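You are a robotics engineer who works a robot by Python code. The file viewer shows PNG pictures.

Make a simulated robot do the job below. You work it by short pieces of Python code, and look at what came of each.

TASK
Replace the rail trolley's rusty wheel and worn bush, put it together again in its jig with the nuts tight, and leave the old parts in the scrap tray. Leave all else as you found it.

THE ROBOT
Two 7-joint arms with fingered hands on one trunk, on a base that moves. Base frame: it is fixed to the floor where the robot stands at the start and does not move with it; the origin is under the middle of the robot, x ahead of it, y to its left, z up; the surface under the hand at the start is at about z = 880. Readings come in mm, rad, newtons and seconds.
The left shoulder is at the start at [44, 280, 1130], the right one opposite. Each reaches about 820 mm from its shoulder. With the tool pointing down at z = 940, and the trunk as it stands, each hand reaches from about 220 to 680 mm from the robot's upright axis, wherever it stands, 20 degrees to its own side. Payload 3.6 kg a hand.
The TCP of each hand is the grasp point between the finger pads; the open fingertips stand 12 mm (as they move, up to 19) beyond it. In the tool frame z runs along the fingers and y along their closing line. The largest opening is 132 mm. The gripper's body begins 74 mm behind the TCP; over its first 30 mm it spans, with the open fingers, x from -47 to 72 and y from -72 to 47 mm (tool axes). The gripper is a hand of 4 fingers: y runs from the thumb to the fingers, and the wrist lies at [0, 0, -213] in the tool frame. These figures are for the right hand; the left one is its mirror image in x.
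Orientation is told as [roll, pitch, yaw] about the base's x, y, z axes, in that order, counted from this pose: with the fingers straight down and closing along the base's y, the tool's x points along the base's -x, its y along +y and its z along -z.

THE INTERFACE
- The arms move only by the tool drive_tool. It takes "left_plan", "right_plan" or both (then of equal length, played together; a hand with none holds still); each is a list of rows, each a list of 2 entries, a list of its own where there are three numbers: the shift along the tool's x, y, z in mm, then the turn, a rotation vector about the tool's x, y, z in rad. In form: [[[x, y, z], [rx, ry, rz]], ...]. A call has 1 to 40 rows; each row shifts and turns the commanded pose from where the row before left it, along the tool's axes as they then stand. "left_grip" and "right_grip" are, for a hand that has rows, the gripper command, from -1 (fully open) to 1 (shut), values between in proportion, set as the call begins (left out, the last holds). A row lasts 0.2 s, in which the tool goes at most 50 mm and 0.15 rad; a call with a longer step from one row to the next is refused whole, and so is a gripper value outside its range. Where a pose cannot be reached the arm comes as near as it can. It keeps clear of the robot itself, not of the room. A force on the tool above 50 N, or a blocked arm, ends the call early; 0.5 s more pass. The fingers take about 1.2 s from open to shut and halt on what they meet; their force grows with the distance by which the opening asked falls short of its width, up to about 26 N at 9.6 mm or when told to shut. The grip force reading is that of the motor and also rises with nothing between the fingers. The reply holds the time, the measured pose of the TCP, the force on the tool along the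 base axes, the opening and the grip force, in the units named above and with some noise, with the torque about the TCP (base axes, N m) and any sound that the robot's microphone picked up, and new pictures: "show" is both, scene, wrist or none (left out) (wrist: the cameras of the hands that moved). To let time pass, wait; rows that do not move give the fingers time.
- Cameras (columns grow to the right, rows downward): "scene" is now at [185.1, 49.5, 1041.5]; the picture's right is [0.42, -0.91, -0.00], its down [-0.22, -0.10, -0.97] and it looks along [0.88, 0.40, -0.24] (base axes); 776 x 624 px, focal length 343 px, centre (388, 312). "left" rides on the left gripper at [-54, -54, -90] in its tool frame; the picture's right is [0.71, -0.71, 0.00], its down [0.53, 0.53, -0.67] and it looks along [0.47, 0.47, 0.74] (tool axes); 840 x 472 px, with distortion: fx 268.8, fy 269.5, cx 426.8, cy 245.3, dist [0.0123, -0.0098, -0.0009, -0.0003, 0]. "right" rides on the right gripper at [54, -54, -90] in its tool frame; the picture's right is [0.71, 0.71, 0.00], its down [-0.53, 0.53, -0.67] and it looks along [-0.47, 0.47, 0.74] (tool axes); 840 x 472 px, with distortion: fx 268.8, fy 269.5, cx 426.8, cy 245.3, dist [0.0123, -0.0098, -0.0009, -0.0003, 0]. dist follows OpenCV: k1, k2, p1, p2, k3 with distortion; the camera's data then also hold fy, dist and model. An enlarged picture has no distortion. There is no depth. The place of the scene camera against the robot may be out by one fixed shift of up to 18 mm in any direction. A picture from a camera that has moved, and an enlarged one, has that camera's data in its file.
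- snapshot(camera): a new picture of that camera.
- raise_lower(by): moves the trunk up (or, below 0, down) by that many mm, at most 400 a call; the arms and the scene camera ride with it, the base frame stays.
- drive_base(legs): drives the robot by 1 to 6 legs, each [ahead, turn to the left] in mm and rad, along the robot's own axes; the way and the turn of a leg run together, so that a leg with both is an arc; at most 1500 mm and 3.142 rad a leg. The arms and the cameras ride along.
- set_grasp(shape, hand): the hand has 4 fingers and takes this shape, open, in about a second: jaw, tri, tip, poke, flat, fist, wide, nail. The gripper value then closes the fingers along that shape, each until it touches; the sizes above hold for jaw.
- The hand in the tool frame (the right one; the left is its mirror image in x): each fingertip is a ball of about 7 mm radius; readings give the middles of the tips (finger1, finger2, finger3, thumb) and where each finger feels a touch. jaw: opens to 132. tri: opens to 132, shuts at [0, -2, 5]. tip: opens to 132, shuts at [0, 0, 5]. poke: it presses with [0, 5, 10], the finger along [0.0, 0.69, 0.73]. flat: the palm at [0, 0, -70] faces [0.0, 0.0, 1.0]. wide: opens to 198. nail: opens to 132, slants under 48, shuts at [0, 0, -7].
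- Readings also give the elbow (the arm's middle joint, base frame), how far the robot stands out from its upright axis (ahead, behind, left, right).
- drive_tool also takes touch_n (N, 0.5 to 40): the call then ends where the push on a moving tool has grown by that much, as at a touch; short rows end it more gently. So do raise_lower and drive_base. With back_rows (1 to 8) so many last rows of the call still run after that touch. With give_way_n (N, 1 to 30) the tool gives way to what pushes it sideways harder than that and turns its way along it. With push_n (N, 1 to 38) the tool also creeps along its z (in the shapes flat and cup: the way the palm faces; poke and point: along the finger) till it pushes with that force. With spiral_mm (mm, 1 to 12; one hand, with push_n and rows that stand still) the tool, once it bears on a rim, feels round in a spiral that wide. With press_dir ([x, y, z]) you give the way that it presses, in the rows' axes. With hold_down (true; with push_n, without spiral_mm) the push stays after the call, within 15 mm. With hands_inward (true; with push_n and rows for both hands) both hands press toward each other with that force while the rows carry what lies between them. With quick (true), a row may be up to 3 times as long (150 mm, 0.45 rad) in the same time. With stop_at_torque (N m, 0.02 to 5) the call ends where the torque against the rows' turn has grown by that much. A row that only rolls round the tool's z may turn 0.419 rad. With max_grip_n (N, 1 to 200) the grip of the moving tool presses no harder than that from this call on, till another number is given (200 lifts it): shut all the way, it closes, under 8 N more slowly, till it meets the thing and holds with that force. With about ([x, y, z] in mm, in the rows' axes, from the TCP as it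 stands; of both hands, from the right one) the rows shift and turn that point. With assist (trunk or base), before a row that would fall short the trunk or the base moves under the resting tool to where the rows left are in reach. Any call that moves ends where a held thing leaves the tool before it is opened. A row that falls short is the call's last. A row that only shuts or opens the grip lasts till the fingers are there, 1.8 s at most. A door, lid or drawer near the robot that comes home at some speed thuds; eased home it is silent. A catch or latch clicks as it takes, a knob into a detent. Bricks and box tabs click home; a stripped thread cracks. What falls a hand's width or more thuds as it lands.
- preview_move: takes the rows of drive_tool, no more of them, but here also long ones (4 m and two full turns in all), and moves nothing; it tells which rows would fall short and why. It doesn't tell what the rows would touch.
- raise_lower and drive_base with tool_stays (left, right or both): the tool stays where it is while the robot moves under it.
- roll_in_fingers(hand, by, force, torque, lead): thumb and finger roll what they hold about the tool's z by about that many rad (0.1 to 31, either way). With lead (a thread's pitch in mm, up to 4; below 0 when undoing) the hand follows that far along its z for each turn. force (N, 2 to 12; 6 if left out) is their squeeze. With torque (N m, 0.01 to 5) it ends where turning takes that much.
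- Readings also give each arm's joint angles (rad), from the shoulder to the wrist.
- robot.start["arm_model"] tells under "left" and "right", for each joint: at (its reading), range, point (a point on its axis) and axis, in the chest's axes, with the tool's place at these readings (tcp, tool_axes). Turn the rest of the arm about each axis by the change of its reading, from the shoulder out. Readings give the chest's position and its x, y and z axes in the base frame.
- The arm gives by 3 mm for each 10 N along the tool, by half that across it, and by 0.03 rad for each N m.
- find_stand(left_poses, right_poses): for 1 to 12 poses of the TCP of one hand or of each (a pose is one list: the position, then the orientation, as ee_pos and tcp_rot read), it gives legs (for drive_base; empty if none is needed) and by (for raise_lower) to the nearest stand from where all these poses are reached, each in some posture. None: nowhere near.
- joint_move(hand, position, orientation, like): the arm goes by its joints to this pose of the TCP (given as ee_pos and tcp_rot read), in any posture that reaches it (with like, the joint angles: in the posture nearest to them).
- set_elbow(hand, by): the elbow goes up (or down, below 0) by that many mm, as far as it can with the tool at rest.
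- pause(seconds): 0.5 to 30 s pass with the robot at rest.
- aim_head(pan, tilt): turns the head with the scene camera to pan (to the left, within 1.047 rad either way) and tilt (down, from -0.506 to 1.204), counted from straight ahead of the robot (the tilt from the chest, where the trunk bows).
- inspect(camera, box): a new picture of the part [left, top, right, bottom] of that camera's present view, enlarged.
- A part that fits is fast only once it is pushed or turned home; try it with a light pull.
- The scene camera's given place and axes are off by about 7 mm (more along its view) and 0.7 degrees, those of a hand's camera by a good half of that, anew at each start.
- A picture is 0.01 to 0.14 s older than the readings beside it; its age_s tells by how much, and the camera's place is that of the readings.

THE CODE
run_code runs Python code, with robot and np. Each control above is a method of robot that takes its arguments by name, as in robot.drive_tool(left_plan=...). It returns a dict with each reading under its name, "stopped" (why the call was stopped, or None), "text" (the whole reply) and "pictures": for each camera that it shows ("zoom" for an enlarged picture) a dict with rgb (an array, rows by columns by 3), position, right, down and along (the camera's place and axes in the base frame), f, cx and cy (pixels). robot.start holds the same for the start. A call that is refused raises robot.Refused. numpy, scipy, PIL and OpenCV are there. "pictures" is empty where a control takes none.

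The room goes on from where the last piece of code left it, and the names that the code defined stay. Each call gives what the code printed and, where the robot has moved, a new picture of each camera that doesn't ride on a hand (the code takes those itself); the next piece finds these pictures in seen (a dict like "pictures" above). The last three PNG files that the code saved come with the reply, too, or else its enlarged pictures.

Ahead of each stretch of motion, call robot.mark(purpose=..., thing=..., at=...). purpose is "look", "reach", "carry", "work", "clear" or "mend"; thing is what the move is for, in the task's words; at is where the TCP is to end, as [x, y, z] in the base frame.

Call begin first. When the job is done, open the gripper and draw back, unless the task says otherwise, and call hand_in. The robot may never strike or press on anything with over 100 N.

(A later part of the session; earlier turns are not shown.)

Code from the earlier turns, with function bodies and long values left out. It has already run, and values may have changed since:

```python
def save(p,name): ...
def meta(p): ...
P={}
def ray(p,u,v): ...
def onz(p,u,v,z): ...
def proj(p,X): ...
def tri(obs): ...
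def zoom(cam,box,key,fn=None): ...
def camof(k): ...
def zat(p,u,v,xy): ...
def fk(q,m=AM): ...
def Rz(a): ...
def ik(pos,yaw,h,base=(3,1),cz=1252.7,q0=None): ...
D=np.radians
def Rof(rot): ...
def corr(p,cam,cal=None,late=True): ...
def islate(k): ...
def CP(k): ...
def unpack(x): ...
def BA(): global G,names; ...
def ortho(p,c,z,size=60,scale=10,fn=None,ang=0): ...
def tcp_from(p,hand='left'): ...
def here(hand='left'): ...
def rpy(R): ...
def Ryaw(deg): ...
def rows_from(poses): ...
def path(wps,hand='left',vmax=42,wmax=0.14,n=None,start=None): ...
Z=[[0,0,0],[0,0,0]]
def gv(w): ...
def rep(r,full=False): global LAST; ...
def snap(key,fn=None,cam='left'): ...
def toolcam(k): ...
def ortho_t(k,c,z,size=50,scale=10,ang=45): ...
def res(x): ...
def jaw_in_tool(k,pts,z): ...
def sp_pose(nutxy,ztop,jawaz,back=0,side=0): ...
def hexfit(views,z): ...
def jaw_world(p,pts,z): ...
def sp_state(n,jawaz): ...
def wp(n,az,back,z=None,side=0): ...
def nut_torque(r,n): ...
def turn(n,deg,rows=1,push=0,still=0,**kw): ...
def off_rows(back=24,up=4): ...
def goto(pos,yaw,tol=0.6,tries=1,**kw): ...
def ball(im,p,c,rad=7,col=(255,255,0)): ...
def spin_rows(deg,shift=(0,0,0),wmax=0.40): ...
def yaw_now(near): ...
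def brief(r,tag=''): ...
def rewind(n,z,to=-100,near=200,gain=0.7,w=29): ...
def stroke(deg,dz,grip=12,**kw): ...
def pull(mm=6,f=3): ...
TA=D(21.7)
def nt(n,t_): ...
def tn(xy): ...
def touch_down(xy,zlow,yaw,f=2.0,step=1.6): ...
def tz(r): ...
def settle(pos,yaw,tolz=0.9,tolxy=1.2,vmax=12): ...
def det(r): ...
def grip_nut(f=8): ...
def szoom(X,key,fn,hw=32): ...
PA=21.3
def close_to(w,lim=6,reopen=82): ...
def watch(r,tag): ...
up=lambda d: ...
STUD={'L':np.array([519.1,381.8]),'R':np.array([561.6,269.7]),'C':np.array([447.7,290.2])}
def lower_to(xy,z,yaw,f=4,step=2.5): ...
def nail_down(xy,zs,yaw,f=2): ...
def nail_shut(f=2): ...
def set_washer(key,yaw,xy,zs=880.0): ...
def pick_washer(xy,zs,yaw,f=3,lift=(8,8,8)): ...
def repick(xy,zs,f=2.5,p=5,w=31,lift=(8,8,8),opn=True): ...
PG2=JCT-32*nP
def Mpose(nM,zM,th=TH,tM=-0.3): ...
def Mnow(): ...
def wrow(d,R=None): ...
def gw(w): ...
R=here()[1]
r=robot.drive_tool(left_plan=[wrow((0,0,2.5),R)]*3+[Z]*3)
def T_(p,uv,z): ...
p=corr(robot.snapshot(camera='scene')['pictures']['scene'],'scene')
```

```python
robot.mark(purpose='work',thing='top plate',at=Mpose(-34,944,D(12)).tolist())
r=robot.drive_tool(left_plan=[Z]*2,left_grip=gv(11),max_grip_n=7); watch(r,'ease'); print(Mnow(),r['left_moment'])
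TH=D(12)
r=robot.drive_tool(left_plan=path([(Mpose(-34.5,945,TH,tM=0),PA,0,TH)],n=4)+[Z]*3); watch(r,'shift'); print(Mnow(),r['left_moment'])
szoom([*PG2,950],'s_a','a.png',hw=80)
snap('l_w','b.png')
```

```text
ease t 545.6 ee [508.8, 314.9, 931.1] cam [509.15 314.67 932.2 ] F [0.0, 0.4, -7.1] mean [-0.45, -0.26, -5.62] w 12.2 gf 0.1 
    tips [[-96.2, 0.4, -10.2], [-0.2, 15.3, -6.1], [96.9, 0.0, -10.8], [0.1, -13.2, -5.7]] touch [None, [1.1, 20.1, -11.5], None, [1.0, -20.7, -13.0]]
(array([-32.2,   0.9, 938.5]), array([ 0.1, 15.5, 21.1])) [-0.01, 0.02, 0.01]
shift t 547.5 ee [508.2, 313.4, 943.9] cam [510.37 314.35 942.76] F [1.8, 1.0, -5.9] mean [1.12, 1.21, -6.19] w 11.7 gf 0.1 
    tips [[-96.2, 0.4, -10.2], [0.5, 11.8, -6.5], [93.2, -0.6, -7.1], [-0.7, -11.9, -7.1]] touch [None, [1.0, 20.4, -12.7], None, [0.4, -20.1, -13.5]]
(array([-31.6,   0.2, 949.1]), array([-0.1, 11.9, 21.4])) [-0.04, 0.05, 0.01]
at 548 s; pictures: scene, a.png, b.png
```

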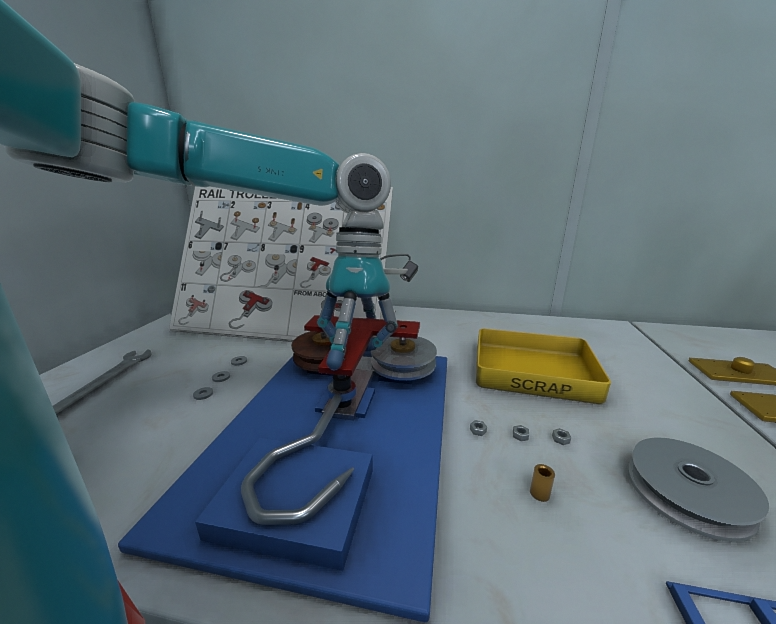

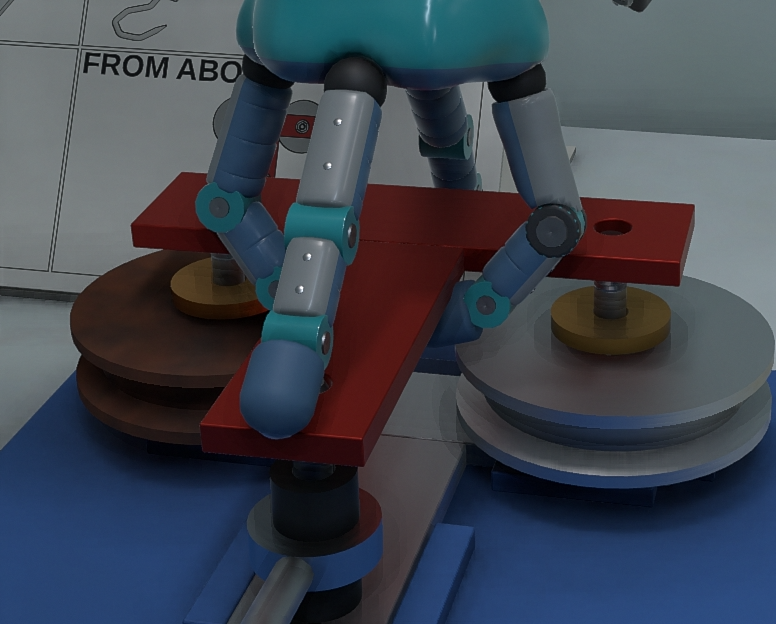

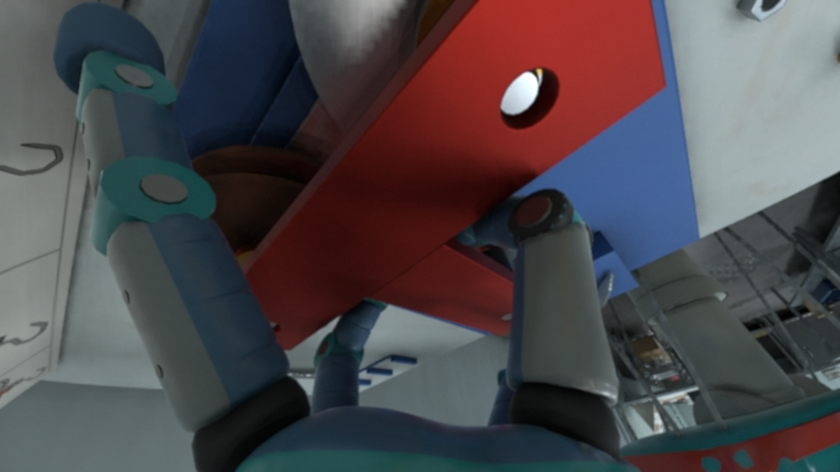

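```python
r=robot.pause(seconds=1.5); watch(r,'p'); print(Mnow(),r['left_moment'],r['left_joint angles'])
szoom([*PG2,950],'s_b','a.png',hw=80)
snap('l_w2','b.png')
# tray frame
TRa=np.degrees(TA)-4.25
trn=np.array([np.cos(D(TRa)),np.sin(D(TRa))]); trt=np.array([-trn[1],trn[0]])
fr=nt(610.7,-226.1); rr=nt(624.1,-236.6)
# outer near-right corner
COR=fr+trt*((rr-fr)@trt); print('corner',COR,tn(COR),'front chk',(nt(622.2,-74.4)-COR)@trn,'right chk',(nt(738.7,-245.2)-COR)@trt,'size',(nt(751.3,-237.1)-COR)@trn,(nt(637.3,-67)-COR)@trt)
def Mp(M,yaw,th):
    u=np.array([np.cos(D(yaw)),np.sin(D(yaw))]); return np.array(M,float)+6.5*np.r_[-np.sin(th)*u,-np.cos(th)]
YP=TRa-180
JP=COR+1.5*trn+1.5*trt-10*trn+5.5*trt
MP=JP+32*trn
print('JP',JP,'MP',MP,YP)
t,R=here(); M0=t+R@np.array([0,0,-6.5])
wps=[(Mp([*M0[:2],1030],PA,TH),PA,0,TH),(Mp([*(0.5*(M0[:2]+MP)+[20,0]),1010],-70,TH),-70,0,TH),(Mp([*MP,960],YP,TH),YP,0,TH),(Mp([*MP,900],YP,TH),YP,0,TH)]
rows=path(wps,vmax=60,wmax=0.2); print(len(rows)); print(robot.preview_move(left_plan=rows)['text'])
```

```text
p t 549.0 ee [508.0, 313.4, 943.8] cam [510.16 314.46 942.6 ] F [0.8, 1.0, -6.3] mean [1.23, 0.66, -6.51] w 10.9 gf 0.0 
    tips [[-96.2, 0.4, -10.2], [0.5, 11.8, -6.5], [93.8, -0.1, -7.3], [-0.7, -11.9, -7.1]] touch [None, [1.0, 19.6, -13.1], None, [1.2, -19.0, -13.7]]
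(array([-31.7,   0.3, 949. ]), array([-0. , 11.9, 21.4])) [-0.03, 0.03, 0.02] [0.442, 1.396, -0.639, 1.752, -1.555, 1.464, -0.435]
corner [653.86   6.69] [ 610.   -235.55] front chk 0.22611916600190227 right chk -0.08351861546284631 size 141.02856941713702 170.11186346345198
JP [643.66  10.81] MP [674.18  20.41] -162.55
21
left hand would fall short: row 18, 19, 20, 21 (row 18: joint 7 at its end (1 is at the shoulder); short by 10.0 mm and 0.087 rad; another posture of the arm reaches the last pose; with assist the robot looks for a place from which the rows are in reach)
left fingertips at the last pose, as now bent (base frame): [[582.0, -9.0, 886.0], [676.0, 8.0, 903.0], [760.0, 47.0, 924.0], [669.0, 31.0, 903.0]]
at 549 s; pictures: scene, a.png, b.png
```

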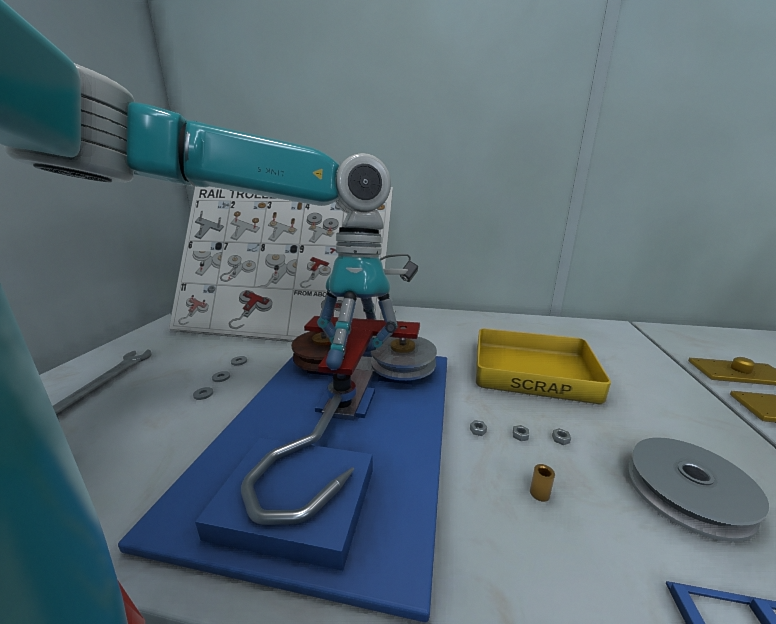

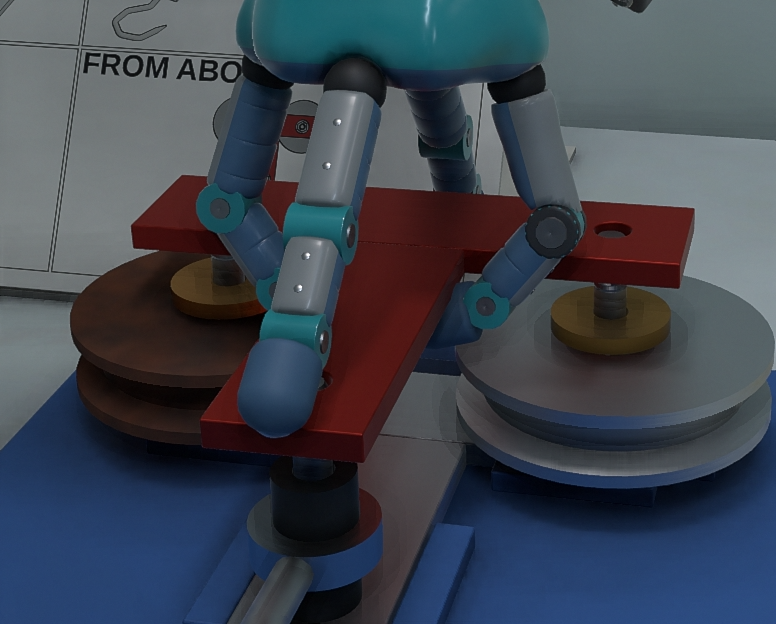

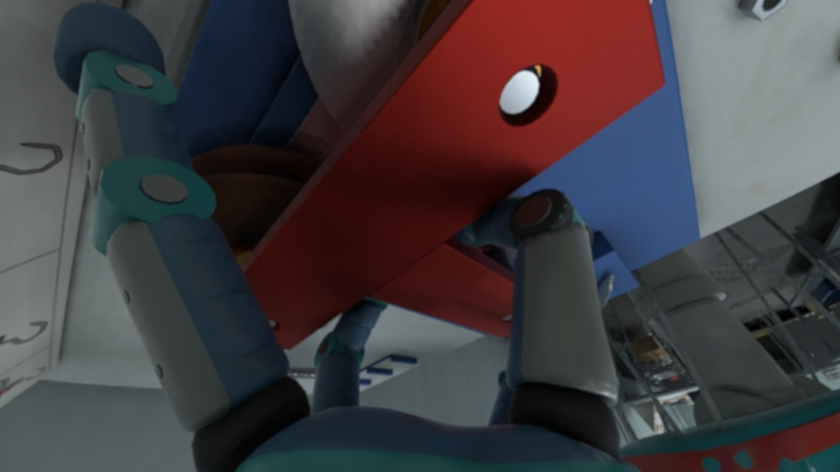

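```python
FL=COR+141*trn+170*trt
def cand(corner,yaw,side,name,via):
    u=np.array([np.cos(D(yaw)),np.sin(D(yaw))]); v=np.array([-u[1],u[0]])
    J=corner+8.5*u-side*7*v; M=J-32*u
    wps=[(Mp([*M0[:2],1020],PA,TH),PA,0,TH),(Mp([*(0.5*(M0[:2]+M)),1010],via,TH),via,0,TH),(Mp([*M,960],yaw,TH),yaw,0,TH),(Mp([*M,895],yaw,TH),yaw,0,TH)]
    rows=path(wps,vmax=60,wmax=0.2); print(name,M.round(1),len(rows)); print('   ',robot.preview_move(left_plan=rows)['text'][:400])
cand(FL,TRa,+1,'far-left 0',20)
cand(FL,TRa+90,-1,'far-left 90',65)
cand(COR,-155,+1,'near-right -155',-70)
cand(COR,TRa-90,-1,'near-right -90',-25)
```

```text
far-left 0 [717.1 197.4] 9
    left hand would fall short: row 7, 8, 9 (row 7: the arm is stretched; short by 21.0 mm and 0.0 rad; the last pose is in reach with the trunk moved by -150.0 mm; with assist the robot looks for a place from which the rows are in reach)
left fingertips at the last pose, as now bent (base frame): [[806.0, 225.0, 882.0], [712.0, 208.0, 899.0], [628.0, 169.0, 918.0], [719.0, 185.0, 899.0]]
far-left 90 [737.8 186.6] 12
    every row is in reach
left fingertips at the last pose, as now bent (base frame): [[708.0, 276.0, 882.0], [725.0, 182.0, 899.0], [764.0, 98.0, 919.0], [748.0, 189.0, 899.0]]
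near-right -155 [672.2  23. ] 20
    left hand would fall short: row 18, 19, 20 (row 18: joint 7 at its end (1 is at the shoulder); short by 26.0 mm and 0.157 rad; another posture of the arm reaches the last pose; with assist the robot looks for a place from which the rows are in reach)
left fingertips at the last pose, as now bent (base frame): [[585.0, -18.0, 881.0], [676.0, 11.0, 899.0], [754.0, 61.0, 919.0], [665.0, 33.0, 899.0]]
near-right -90 [653.5  31.2] 13
    left hand would fall short: row 13 (row 13: the arm is stretched; short by 11.0 mm and 0.0 rad; the last pose is in reach with the trunk moved by -50.0 mm; with assist the robot looks for a place from which the rows are in reach)
left fingertips at the last pose, as now bent (base frame): [[681.0, -60.0, 882.0], [664.0, 34.0, 899.0], [624.0, 118.0, 918.0], [641.0, 26.0, 899.0]]
at 549 s; pictures: scene
```

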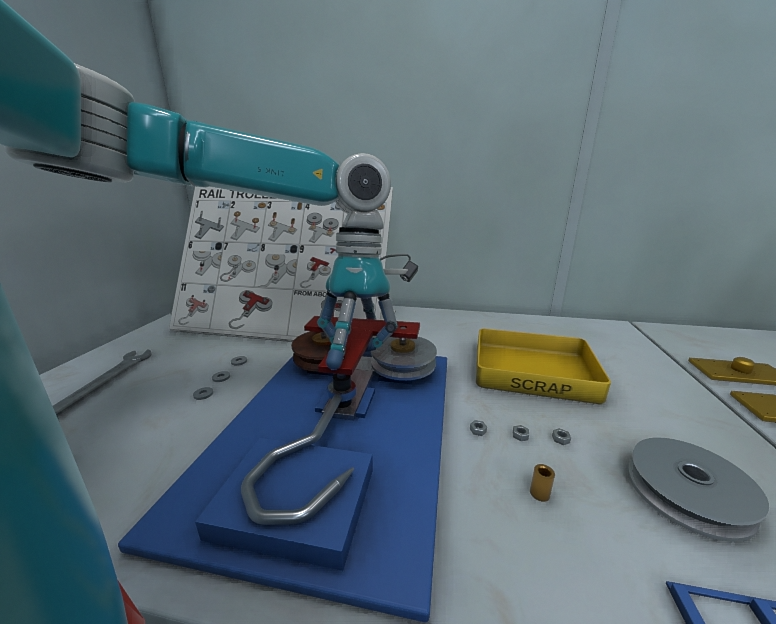

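```python
YP=TRa+90
uP=np.array([np.cos(D(YP)),np.sin(D(YP))]); vP=np.array([-uP[1],uP[0]])
JP=FL+8.5*uP+6.0*vP; MP=JP-31.5*uP
robot.mark(purpose='carry',thing='top plate',at=Mp([*MP,905],YP,TH).tolist())
R=here()[1]
r=robot.drive_tool(left_plan=[wrow((0,0,d),R) for d in (2,3,4,5)]+[Z]); watch(r,'off'); print(Mnow(),r['left_moment'])
szoom([*PG2,965],'s_b','a.png',hw=80)
```

```text
off t 550.5 ee [510.0, 315.2, 957.9] cam [510.12 314.9  956.62] F [0.1, -0.1, -6.0] mean None w 11.1 gf 0.0 
    tips [[-96.2, 0.4, -10.2], [0.5, 11.8, -6.5], [97.4, -0.8, -9.9], [-0.7, -11.9, -7.1]] touch [None, [0.3, 19.6, -14.0], None, [1.3, -20.1, -14.8]]
(array([-31.6,   0.7, 963. ]), array([ 0. , 11.8, 21.5])) [-0.02, 0.06, -0.01]
at 550 s; pictures: scene, a.png
```

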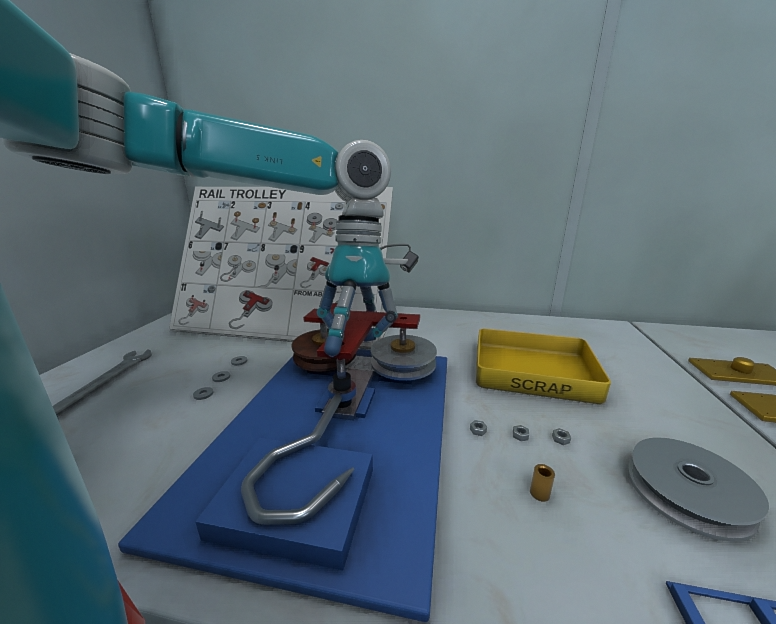

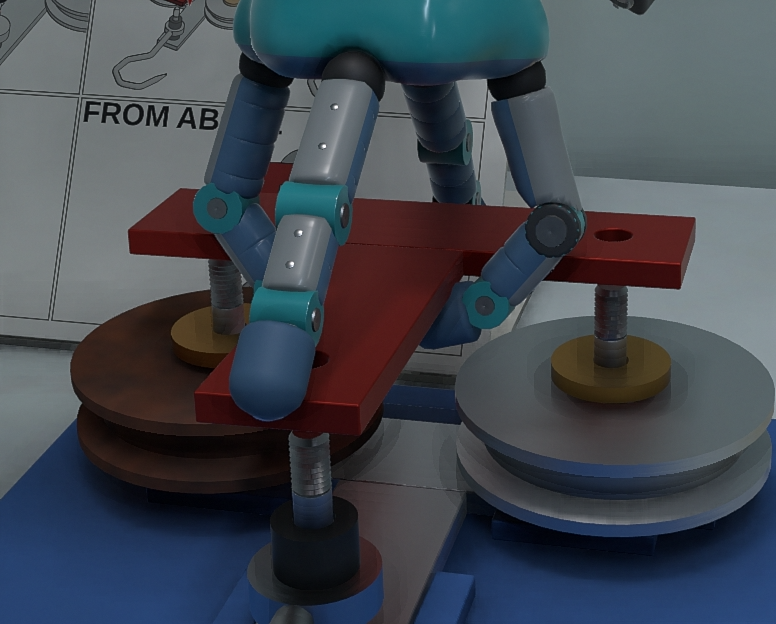

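```python
r=robot.pause(seconds=1.2); watch(r,'p'); print(Mnow(),r['left_moment'])
szoom([*PG2,965],'s_c','a.png',hw=80)
snap('l_w3','b.png')
```

```text
p t 551.7 ee [510.0, 315.2, 957.8] cam [510.11 314.81 956.54] F [-0.1, 0.0, -5.3] mean [0.1, 0.18, -6.55] w 11.0 gf 0.1 
    tips [[-96.2, 0.4, -10.2], [0.5, 11.8, -6.5], [97.4, -0.8, -9.9], [-0.7, -11.9, -7.1]] touch [None, [0.9, 20.7, -13.9], [92.5, -0.5, -7.2], [0.8, -20.4, -13.6]]
(array([-31.7,   0.7, 962.9]), array([ 0. , 11.8, 21.5])) [-0.07, 0.05, 0.01]
at 552 s; pictures: scene, a.png, b.png
```

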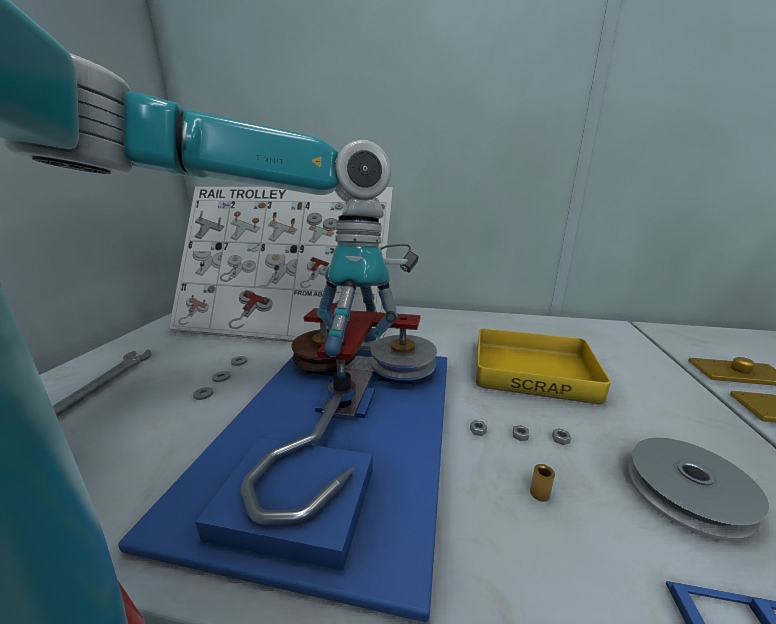

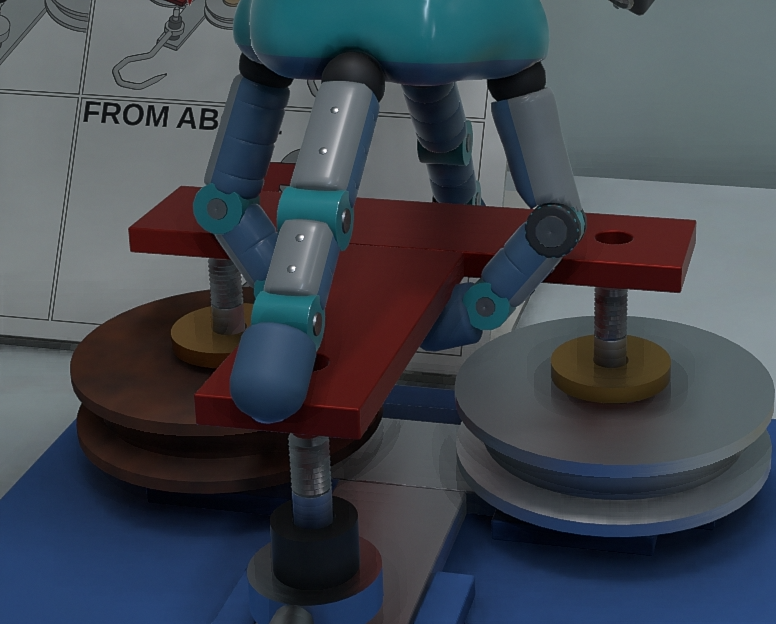

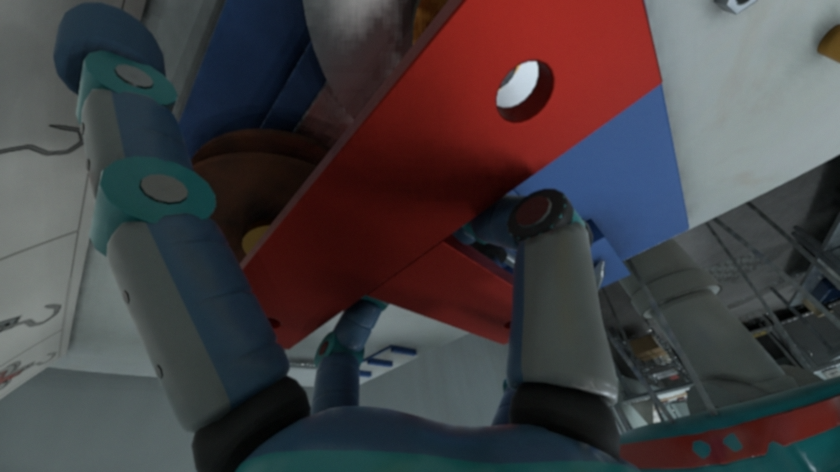

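```python
TH=D(10)
t,R=here(); M0=t+R@np.array([0,0,-6.5])
wps=[(Mp([*M0[:2],990],PA,TH),PA,0,TH),(Mp([*nt(615,60),1003],PA+18,TH),PA+18,0,TH),(Mp([*nt(690,-50),990],YP-28,TH),YP-28,0,TH),(Mp([*MP,945],YP,TH),YP,0,TH)]
rows=path(wps,vmax=18,wmax=0.085); print(len(rows))
r=robot.drive_tool(left_plan=rows+[Z]); watch(r,'over'); print(r['left_moment'])
t,R=here(); Mn=t+R@np.array([0,0,-6.5]); print('M rel',(Mn[:2]-MP)@uP,(Mn[:2]-MP)@vP,Mn[2],np.degrees(rpy(R)))
szoom([*MP,930],'s_d','a.png',hw=75)
snap('l_w4','b.png')
```

```text
22
over t 556.9 ee [736.8, 184.6, 939.9] cam [738.25 183.07 940.15] F [-0.6, 0.8, -7.0] mean None w 11.9 gf 0.1 
    tips [[-96.2, 0.4, -10.2], [0.5, 11.8, -6.5], [96.4, 0.0, -9.1], [-0.7, -11.9, -7.1]] touch [None, [0.9, 19.8, -14.3], [91.1, -0.3, -5.9], [0.9, -19.8, -13.6]]
[-0.04, -0.01, 0.0]
M rel -2.905696353545595 1.610795264757417 946.5542919386546 [ -0.01  10.01 107.6 ]
at 557 s; pictures: scene, a.png, b.png
```

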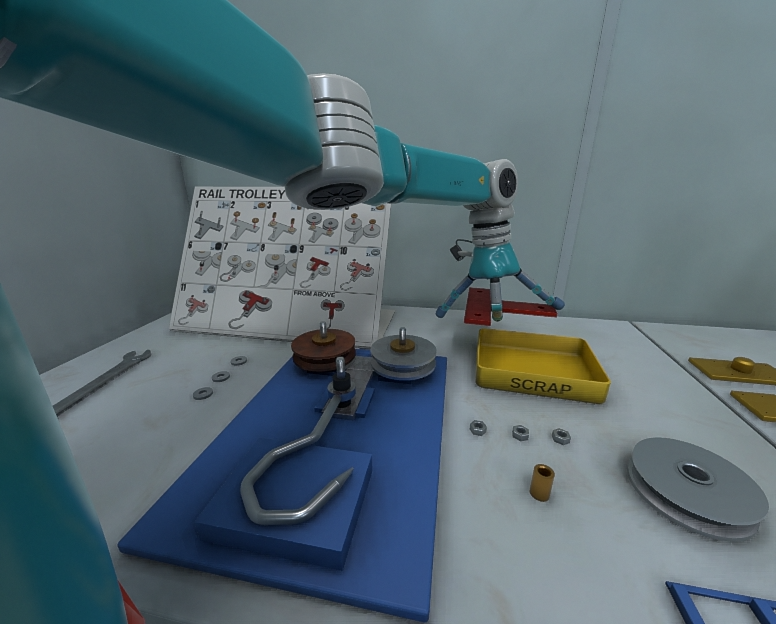

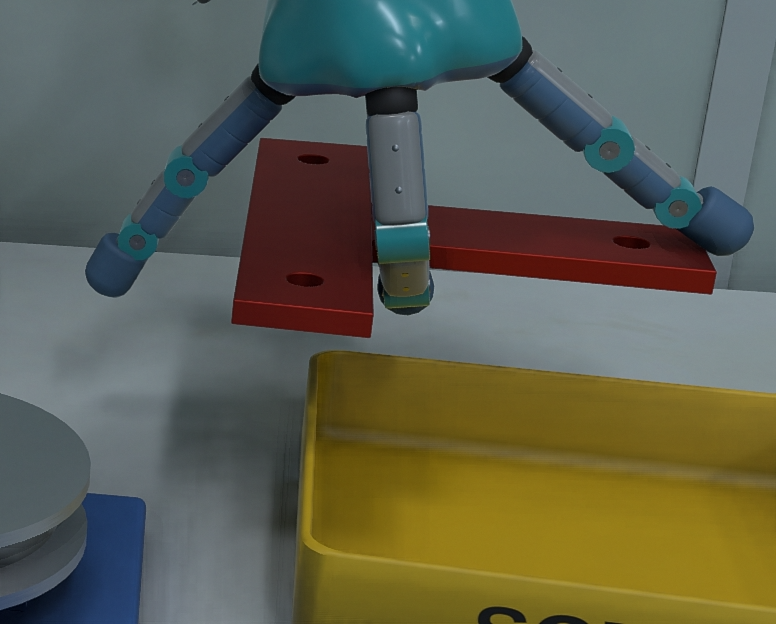

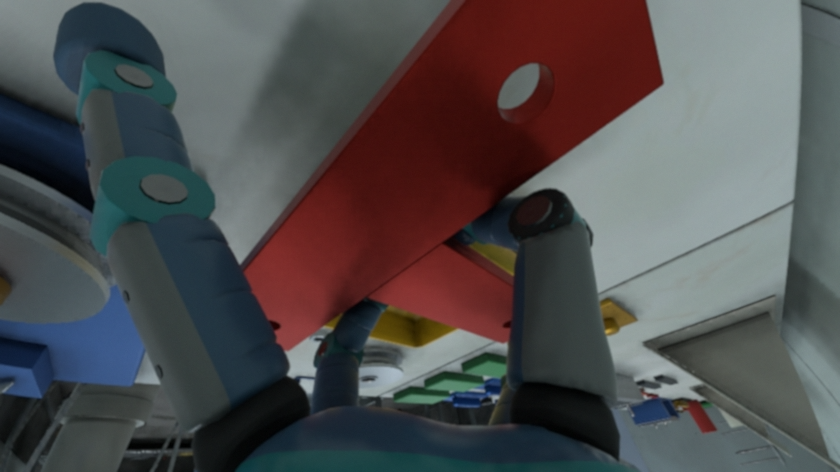

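```python
zoom('left',[430,205,550,290],'l_rim','a.png')
zoom('left',[310,290,470,370],'l_rim2','b.png')
save(P['l58'],'c.png')
```

```text
at 557 s; pictures: a.png, b.png, c.png
```

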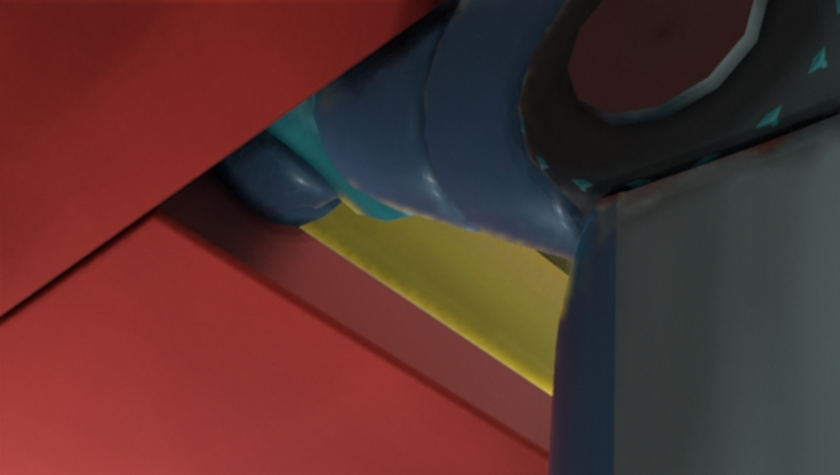

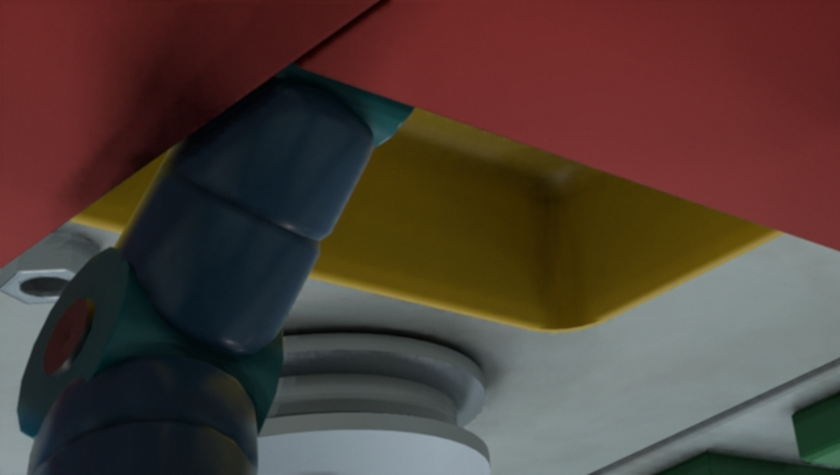

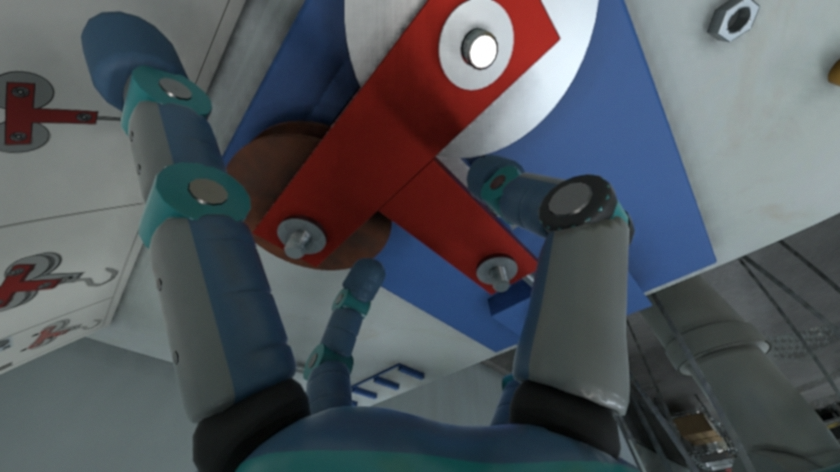

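```python
def TF(p,uv,z):
    X=onz(p,uv[0],uv[1],z)[:2]-COR; return np.array([X@trn,X@trt]).round(1)
a=CP('l_rim'); b=CP('l_rim2'); s=CP('s_d')
print('far wall foot',[TF(a,uv,z) for uv in [(541,253),(568,274)] for z in (880,882)])
for z in (910,912,914):
    print(z,'far top(wrist)',TF(a,(320,232),z),TF(a,(550,383),z),'near',TF(b,(78,222),z),TF(b,(322,279),z),TF(b,(520,327),z),'right',TF(b,(610,319),z),TF(b,(775,236),z))
    print('    scene far',TF(s,(345,351),z),TF(s,(770,392),z),'near',TF(s,(335,556),z),TF(s,(770,614),z),'left',TF(s,(303,530),z),TF(s,(308,370),z))
# plate corners from both cameras
w=CP('l_w4')
for nm,uw,us in [('Lnear',(284,350),(372,319)),('endL',(505,343),(715,272))]:
    X,e=tri([(w,*uw),(s,*us)]); d=X[:2]-COR; print(nm,X.round(1),e,round(d@trn,1),round(d@trt,1))
t,R=here(); Mn=t+R@np.array([0,0,-6.5]); d=Mn[:2]-COR; print('M',d@trn,d@trt,Mn[2])
```

```text
far wall foot [array([129.1,  17.3]), array([130. ,  20.1]), array([129.1,   8.7]), array([129.9,  11.6])]
910 far top(wrist) [127.5  84.9] [127.8  32.4] near [-18.6 103.6] [-18.5  54.9] [-19.1   4.6] right [-7.1 -9.9] [38.3 -9.4]
    scene far [145.7 159.6] [147.5  23.7] near [  3.5 162.4] [ 2.4 52.4] left [ 15.8 171.2] [126.4 171.7]
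912 far top(wrist) [128.6  87.3] [129.   35.7] near [-14.8 105.6] [-14.6  57.8] [-15.2   8.4] right [-3.5 -5.9] [41.1 -5.3]
    scene far [141.1 159.8] [142.9  24.9] near [  0.  162.6] [-1.1 53.4] left [ 12.2 171.3] [121.9 171.8]
914 far top(wrist) [129.8  89.6] [130.1  39. ] near [-10.9 107.6] [-10.8  60.6] [-11.4  12.2] right [ 0.1 -1.8] [43.9 -1.2]
    scene far [136.5 160. ] [138.3  26.2] near [ -3.5 162.7] [-4.6 54.5] left [  8.6 171.4] [117.5 172. ]
Lnear [654.2 172.3 962.2] [0.6, 0.6] 50.0 157.9
endL [746.6  93.4 962.6] [0.2, 0.2] 114.4 54.9
M 133.38920473524254 144.09430364645442 946.5542919386546
at 557 s; pictures: none, as the robot has not moved
```

```python
def Mt():
    t,R=here(); Mn=t+R@np.array([0,0,-6.5]); d=Mn[:2]-COR; return np.array([d@trn,d@trt,Mn[2]]).round(1),np.degrees(rpy(R)).round(1)
MP=COR+125.3*trn+145.0*trt
robot.mark(purpose='carry',thing='top plate',at=Mp([*MP,905],YP,TH).tolist())
r=robot.drive_tool(left_plan=path([(Mp([*(MP+1.0*trn),934],YP,TH),YP,0,TH),(Mp([*MP,925],YP,TH),YP,0,TH)],vmax=6)+[Z]); watch(r,'near'); print(Mt(),r['left_moment'])
szoom([*MP,925],'s_d','a.png',hw=75)
zoom('left',[430,205,550,290],'l_rim','b.png')
```

```text
near t 558.9 ee [729.7, 183.6, 918.7] cam [730.71 182.93 918.51] F [0.4, 0.1, -5.7] mean None w 10.9 gf 0.1 
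    tips [[-96.2, 0.4, -10.2], [0.5, 11.8, -6.5], [90.6, 0.3, -4.0], [-0.7, -11.9, -7.1]] touch [None, [0.2, 19.8, -13.1], [88.3, -0.5, 2.0], [1.1, -19.9, -13.6]]
(array([126.2, 146.2, 924.9]), array([ -0. ,  10.2, 107.5])) [-0.04, -0.01, -0.01]
at 559 s; pictures: scene, a.png, b.png
```

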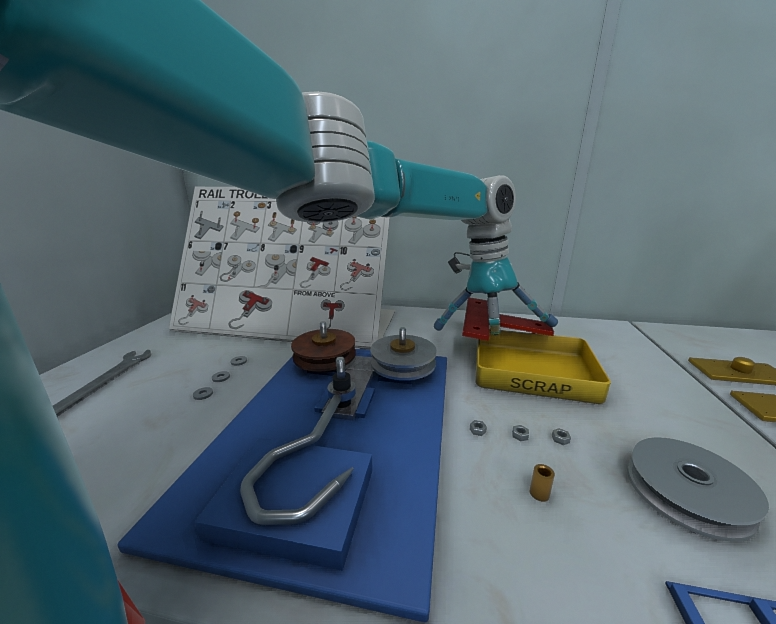

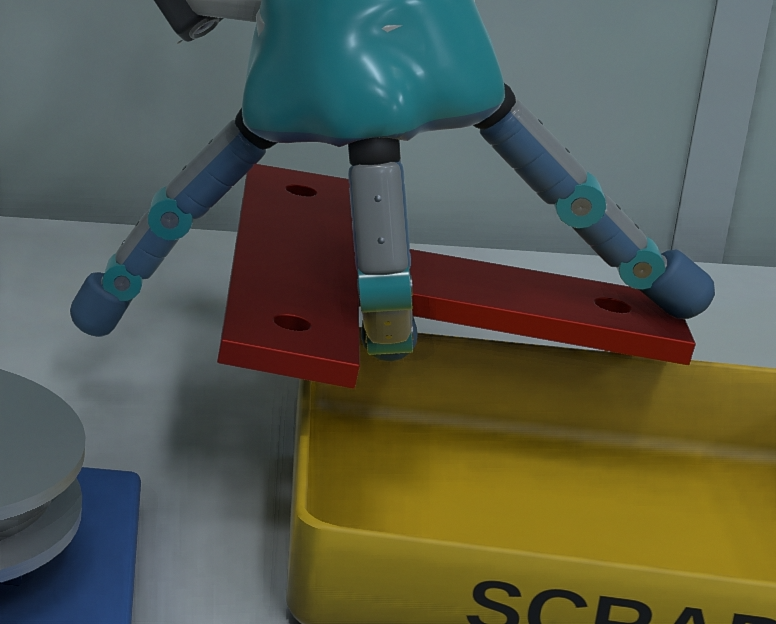

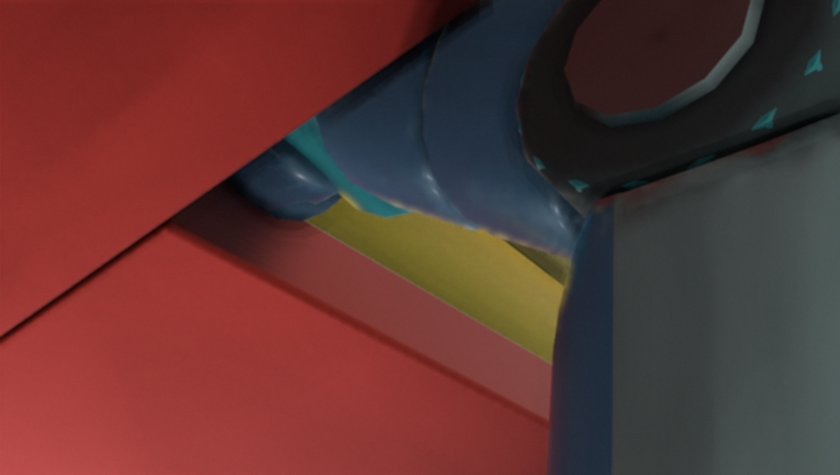

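```python
a=CP('l_rim'); print('foot',[TF(a,uv,882) for uv in [(507,241),(562,287)]])
r=robot.drive_tool(left_plan=path([(Mp([*(MP-0.3*trn),904.5],YP,TH),YP,0,TH)],vmax=3)+[Z,Z],touch_n=9); watch(r,'land'); print(Mt(),r['left_moment'])
szoom([*MP,920],'s_d','a.png',hw=75)
snap('l_w5','b.png')
```

```text
foot [array([130.4,  58. ]), array([129.9,  43. ])]
land t 561.6 ee [729.6, 181.1, 900.3] cam [729.66 180.62 899.7 ] F [1.0, 0.2, -1.2] mean [0.93, 0.21, -2.19] w 11.0 gf 0.1 
    tips [[-96.2, 0.4, -10.2], [0.5, 11.8, -6.5], [96.4, 0.0, -9.3], [-0.7, -11.9, -7.1]] touch [None, [0.8, 19.6, -14.6], [91.9, 0.1, -5.7], [1.3, -14.9, -13.1]]
(array([124.5, 144.4, 906.1]), array([ -0.1,  10.3, 107. ])) [-0.08, 0.02, 0.04]
at 562 s; pictures: scene, a.png, b.png
```

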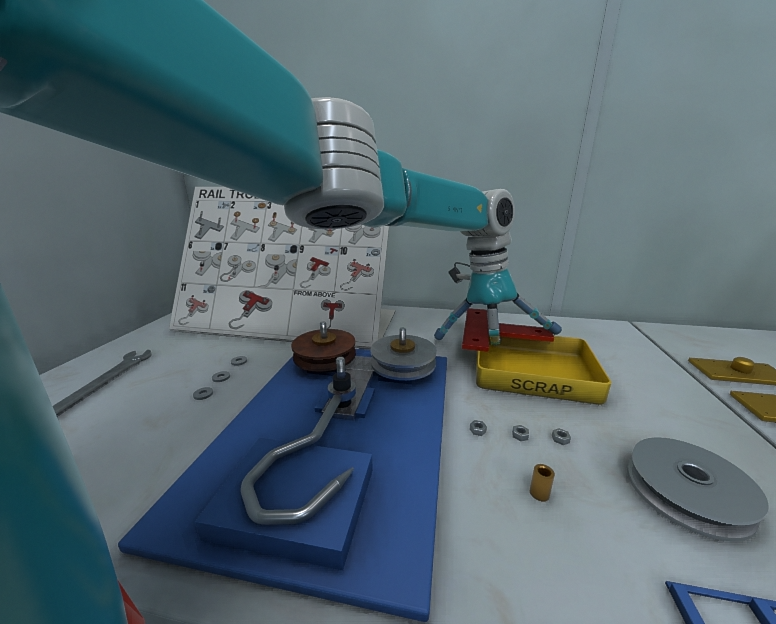

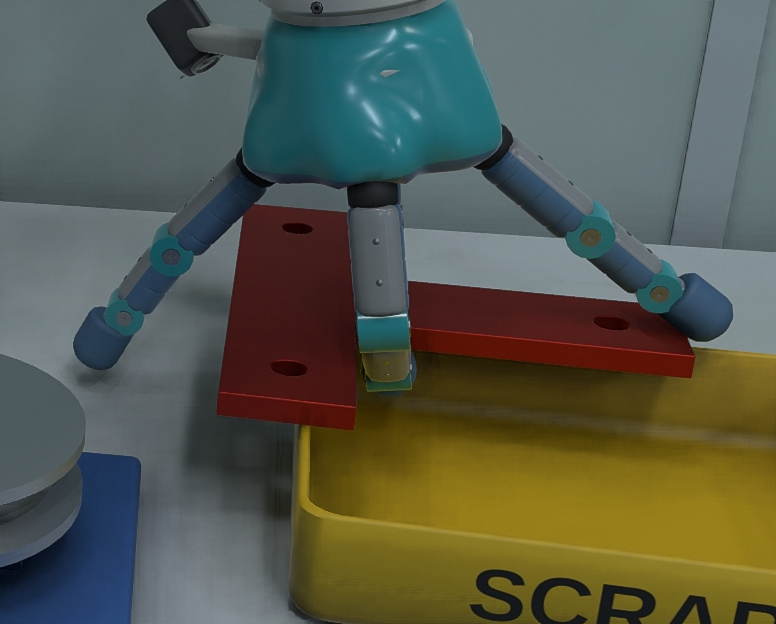

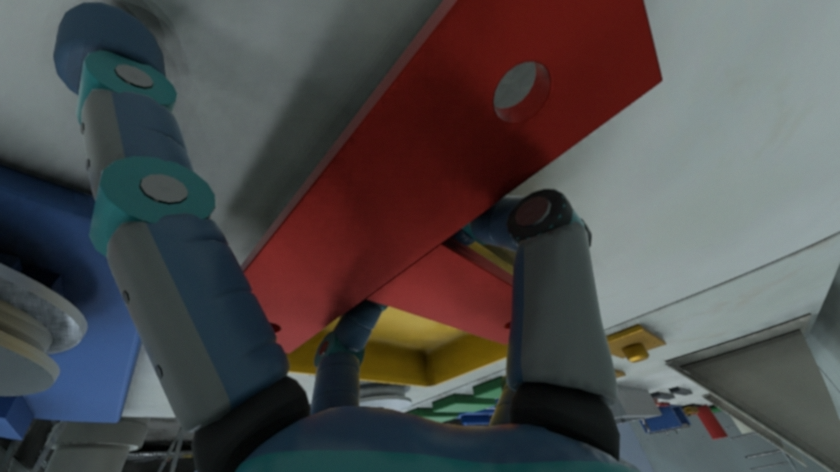

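```python
R=here()[1]
r=robot.drive_tool(left_plan=[wrow((0,0,-1.7),R)]*2+[Z,Z],touch_n=9); watch(r,'sink'); print(Mt(),r['left_moment'])
szoom([*MP,920],'s_d','a.png',hw=75)
T=r.get('left_touch') or [None]*4
if r['left_mean force'][2]>-1.0:
    robot.mark(purpose='clear',thing='top plate',at=[*MP,950])
    r=robot.drive_tool(left_plan=[Z]*2,left_grip=gv(47),max_grip_n=10); watch(r,'open'); print(Mt(),r['left_moment'])
    PLATE_TCP=here()
    szoom([*MP,920],'s_e','b.png',hw=75)
    snap('l_w6','c.png')
```

```text
sink t 562.9 ee [728.8, 180.6, 898.6] cam [730.33 179.4  899.82] F [1.6, -0.5, 3.7] mean [1.21, -0.03, 3.49] w 10.6 gf 0.1 
    tips [[-96.2, 0.4, -10.2], [0.5, 11.8, -6.5], [96.4, 0.0, -9.3], [-0.7, -11.9, -7.1]] touch [None, None, [89.9, 0.4, -7.6], [0.6, -6.2, -7.1]]
(array([124.7, 143.1, 906.2]), array([ -0.1,  10.8, 107. ])) [-0.27, -0.09, 0.03]
open t 564.6 ee [730.2, 179.9, 897.7] cam [731.84 180.18 897.83] F [-0.4, -0.5, 0.8] mean [-0.04, -0.19, 0.85] w 48.1 gf 0.0 
    tips [[-96.2, 0.4, -10.2], [0.3, 30.1, -7.2], [97.4, 0.0, -9.5], [-0.2, -30.2, -7.2]] touch [None, None, [90.9, 0.3, -8.6], None]
(array([126.4, 143.3, 904.2]), array([ -0.1,  10.7, 107. ])) [-0.06, 0.01, -0.03]
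at 565 s; pictures: scene, a.png, b.png, c.png
```

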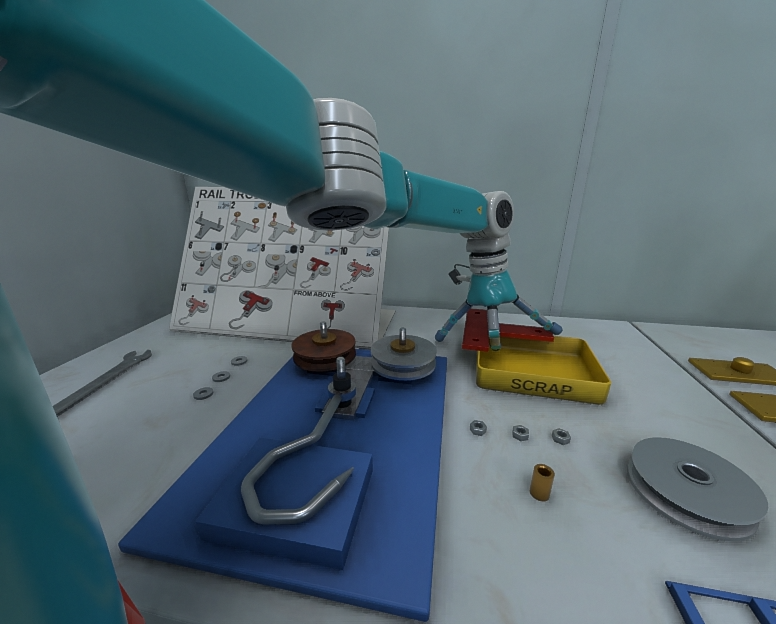

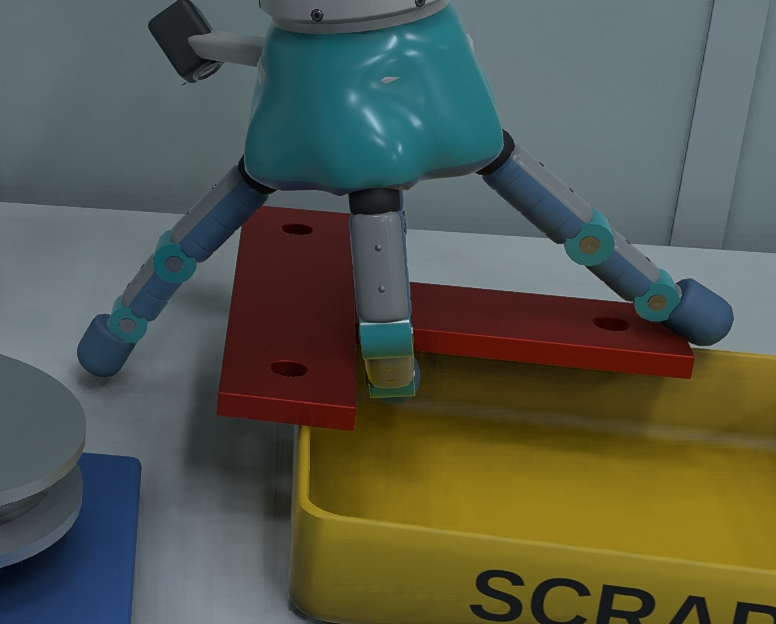

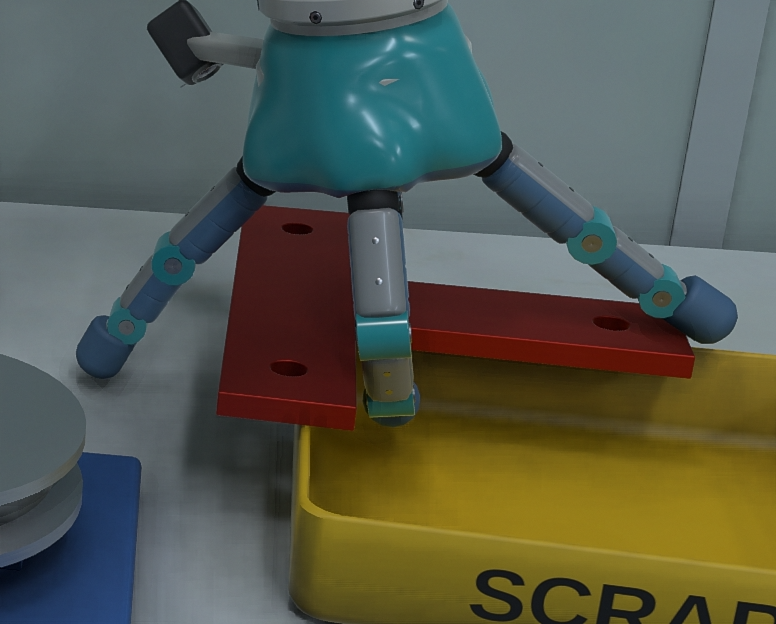

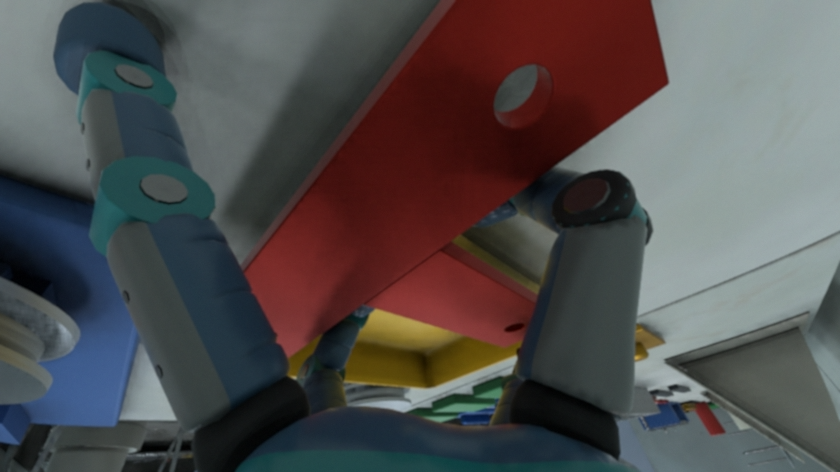

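```python
robot.mark(purpose='clear',thing='top plate',at=[*MP,960])
MP2=COR+124.8*trn+143.0*trt
r=robot.drive_tool(left_plan=path([(Mp([*MP2,915],YP,TH),YP,0,TH),(Mp([*MP2,950],YP,TH),YP,0,TH)],vmax=12)); watch(r,'up')
snap('l_w7','c.png')
robot.mark(purpose='reach',thing='brass washer',at=[*STUD['L'],975])
r=robot.drive_tool(left_plan=path([([*nt(725,-85),990],YP-6,0,TH*0.7),([*nt(650,60),1003],80,0,TH*0.2),([*nt(622,150),992],67),([*STUD['L'],980],67)],vmax=38)+[Z],left_grip=gv(46),max_grip_n=10); watch(r,'over')
szoom([*STUD['L'],935],'s_f','a.png',hw=48)
zoom('left',[330,110,510,260],'l_f','b.png')
```

```text
up t 566.2 ee [728.2, 178.6, 941.7] cam [727.55 179.19 942.46] F [0.1, -0.6, 0.4] mean None w 48.3 gf 0.0 
    tips [[-96.2, 0.4, -10.2], [0.3, 30.1, -7.2], [96.2, 0.2, -8.9], [-0.2, -30.2, -7.2]] touch None
over t 568.7 ee [517.9, 381.5, 982.2] cam [519.13 381.21 982.43] F [0.1, -0.5, -0.7] mean None w 47.8 gf 0.0 
    tips [[-95.6, 0.3, -9.1], [0.2, 29.1, -6.5], [92.6, 0.4, -6.7], [-0.2, -30.2, -7.2]] touch None
at 569 s; pictures: scene, c.png, a.png, b.png
```

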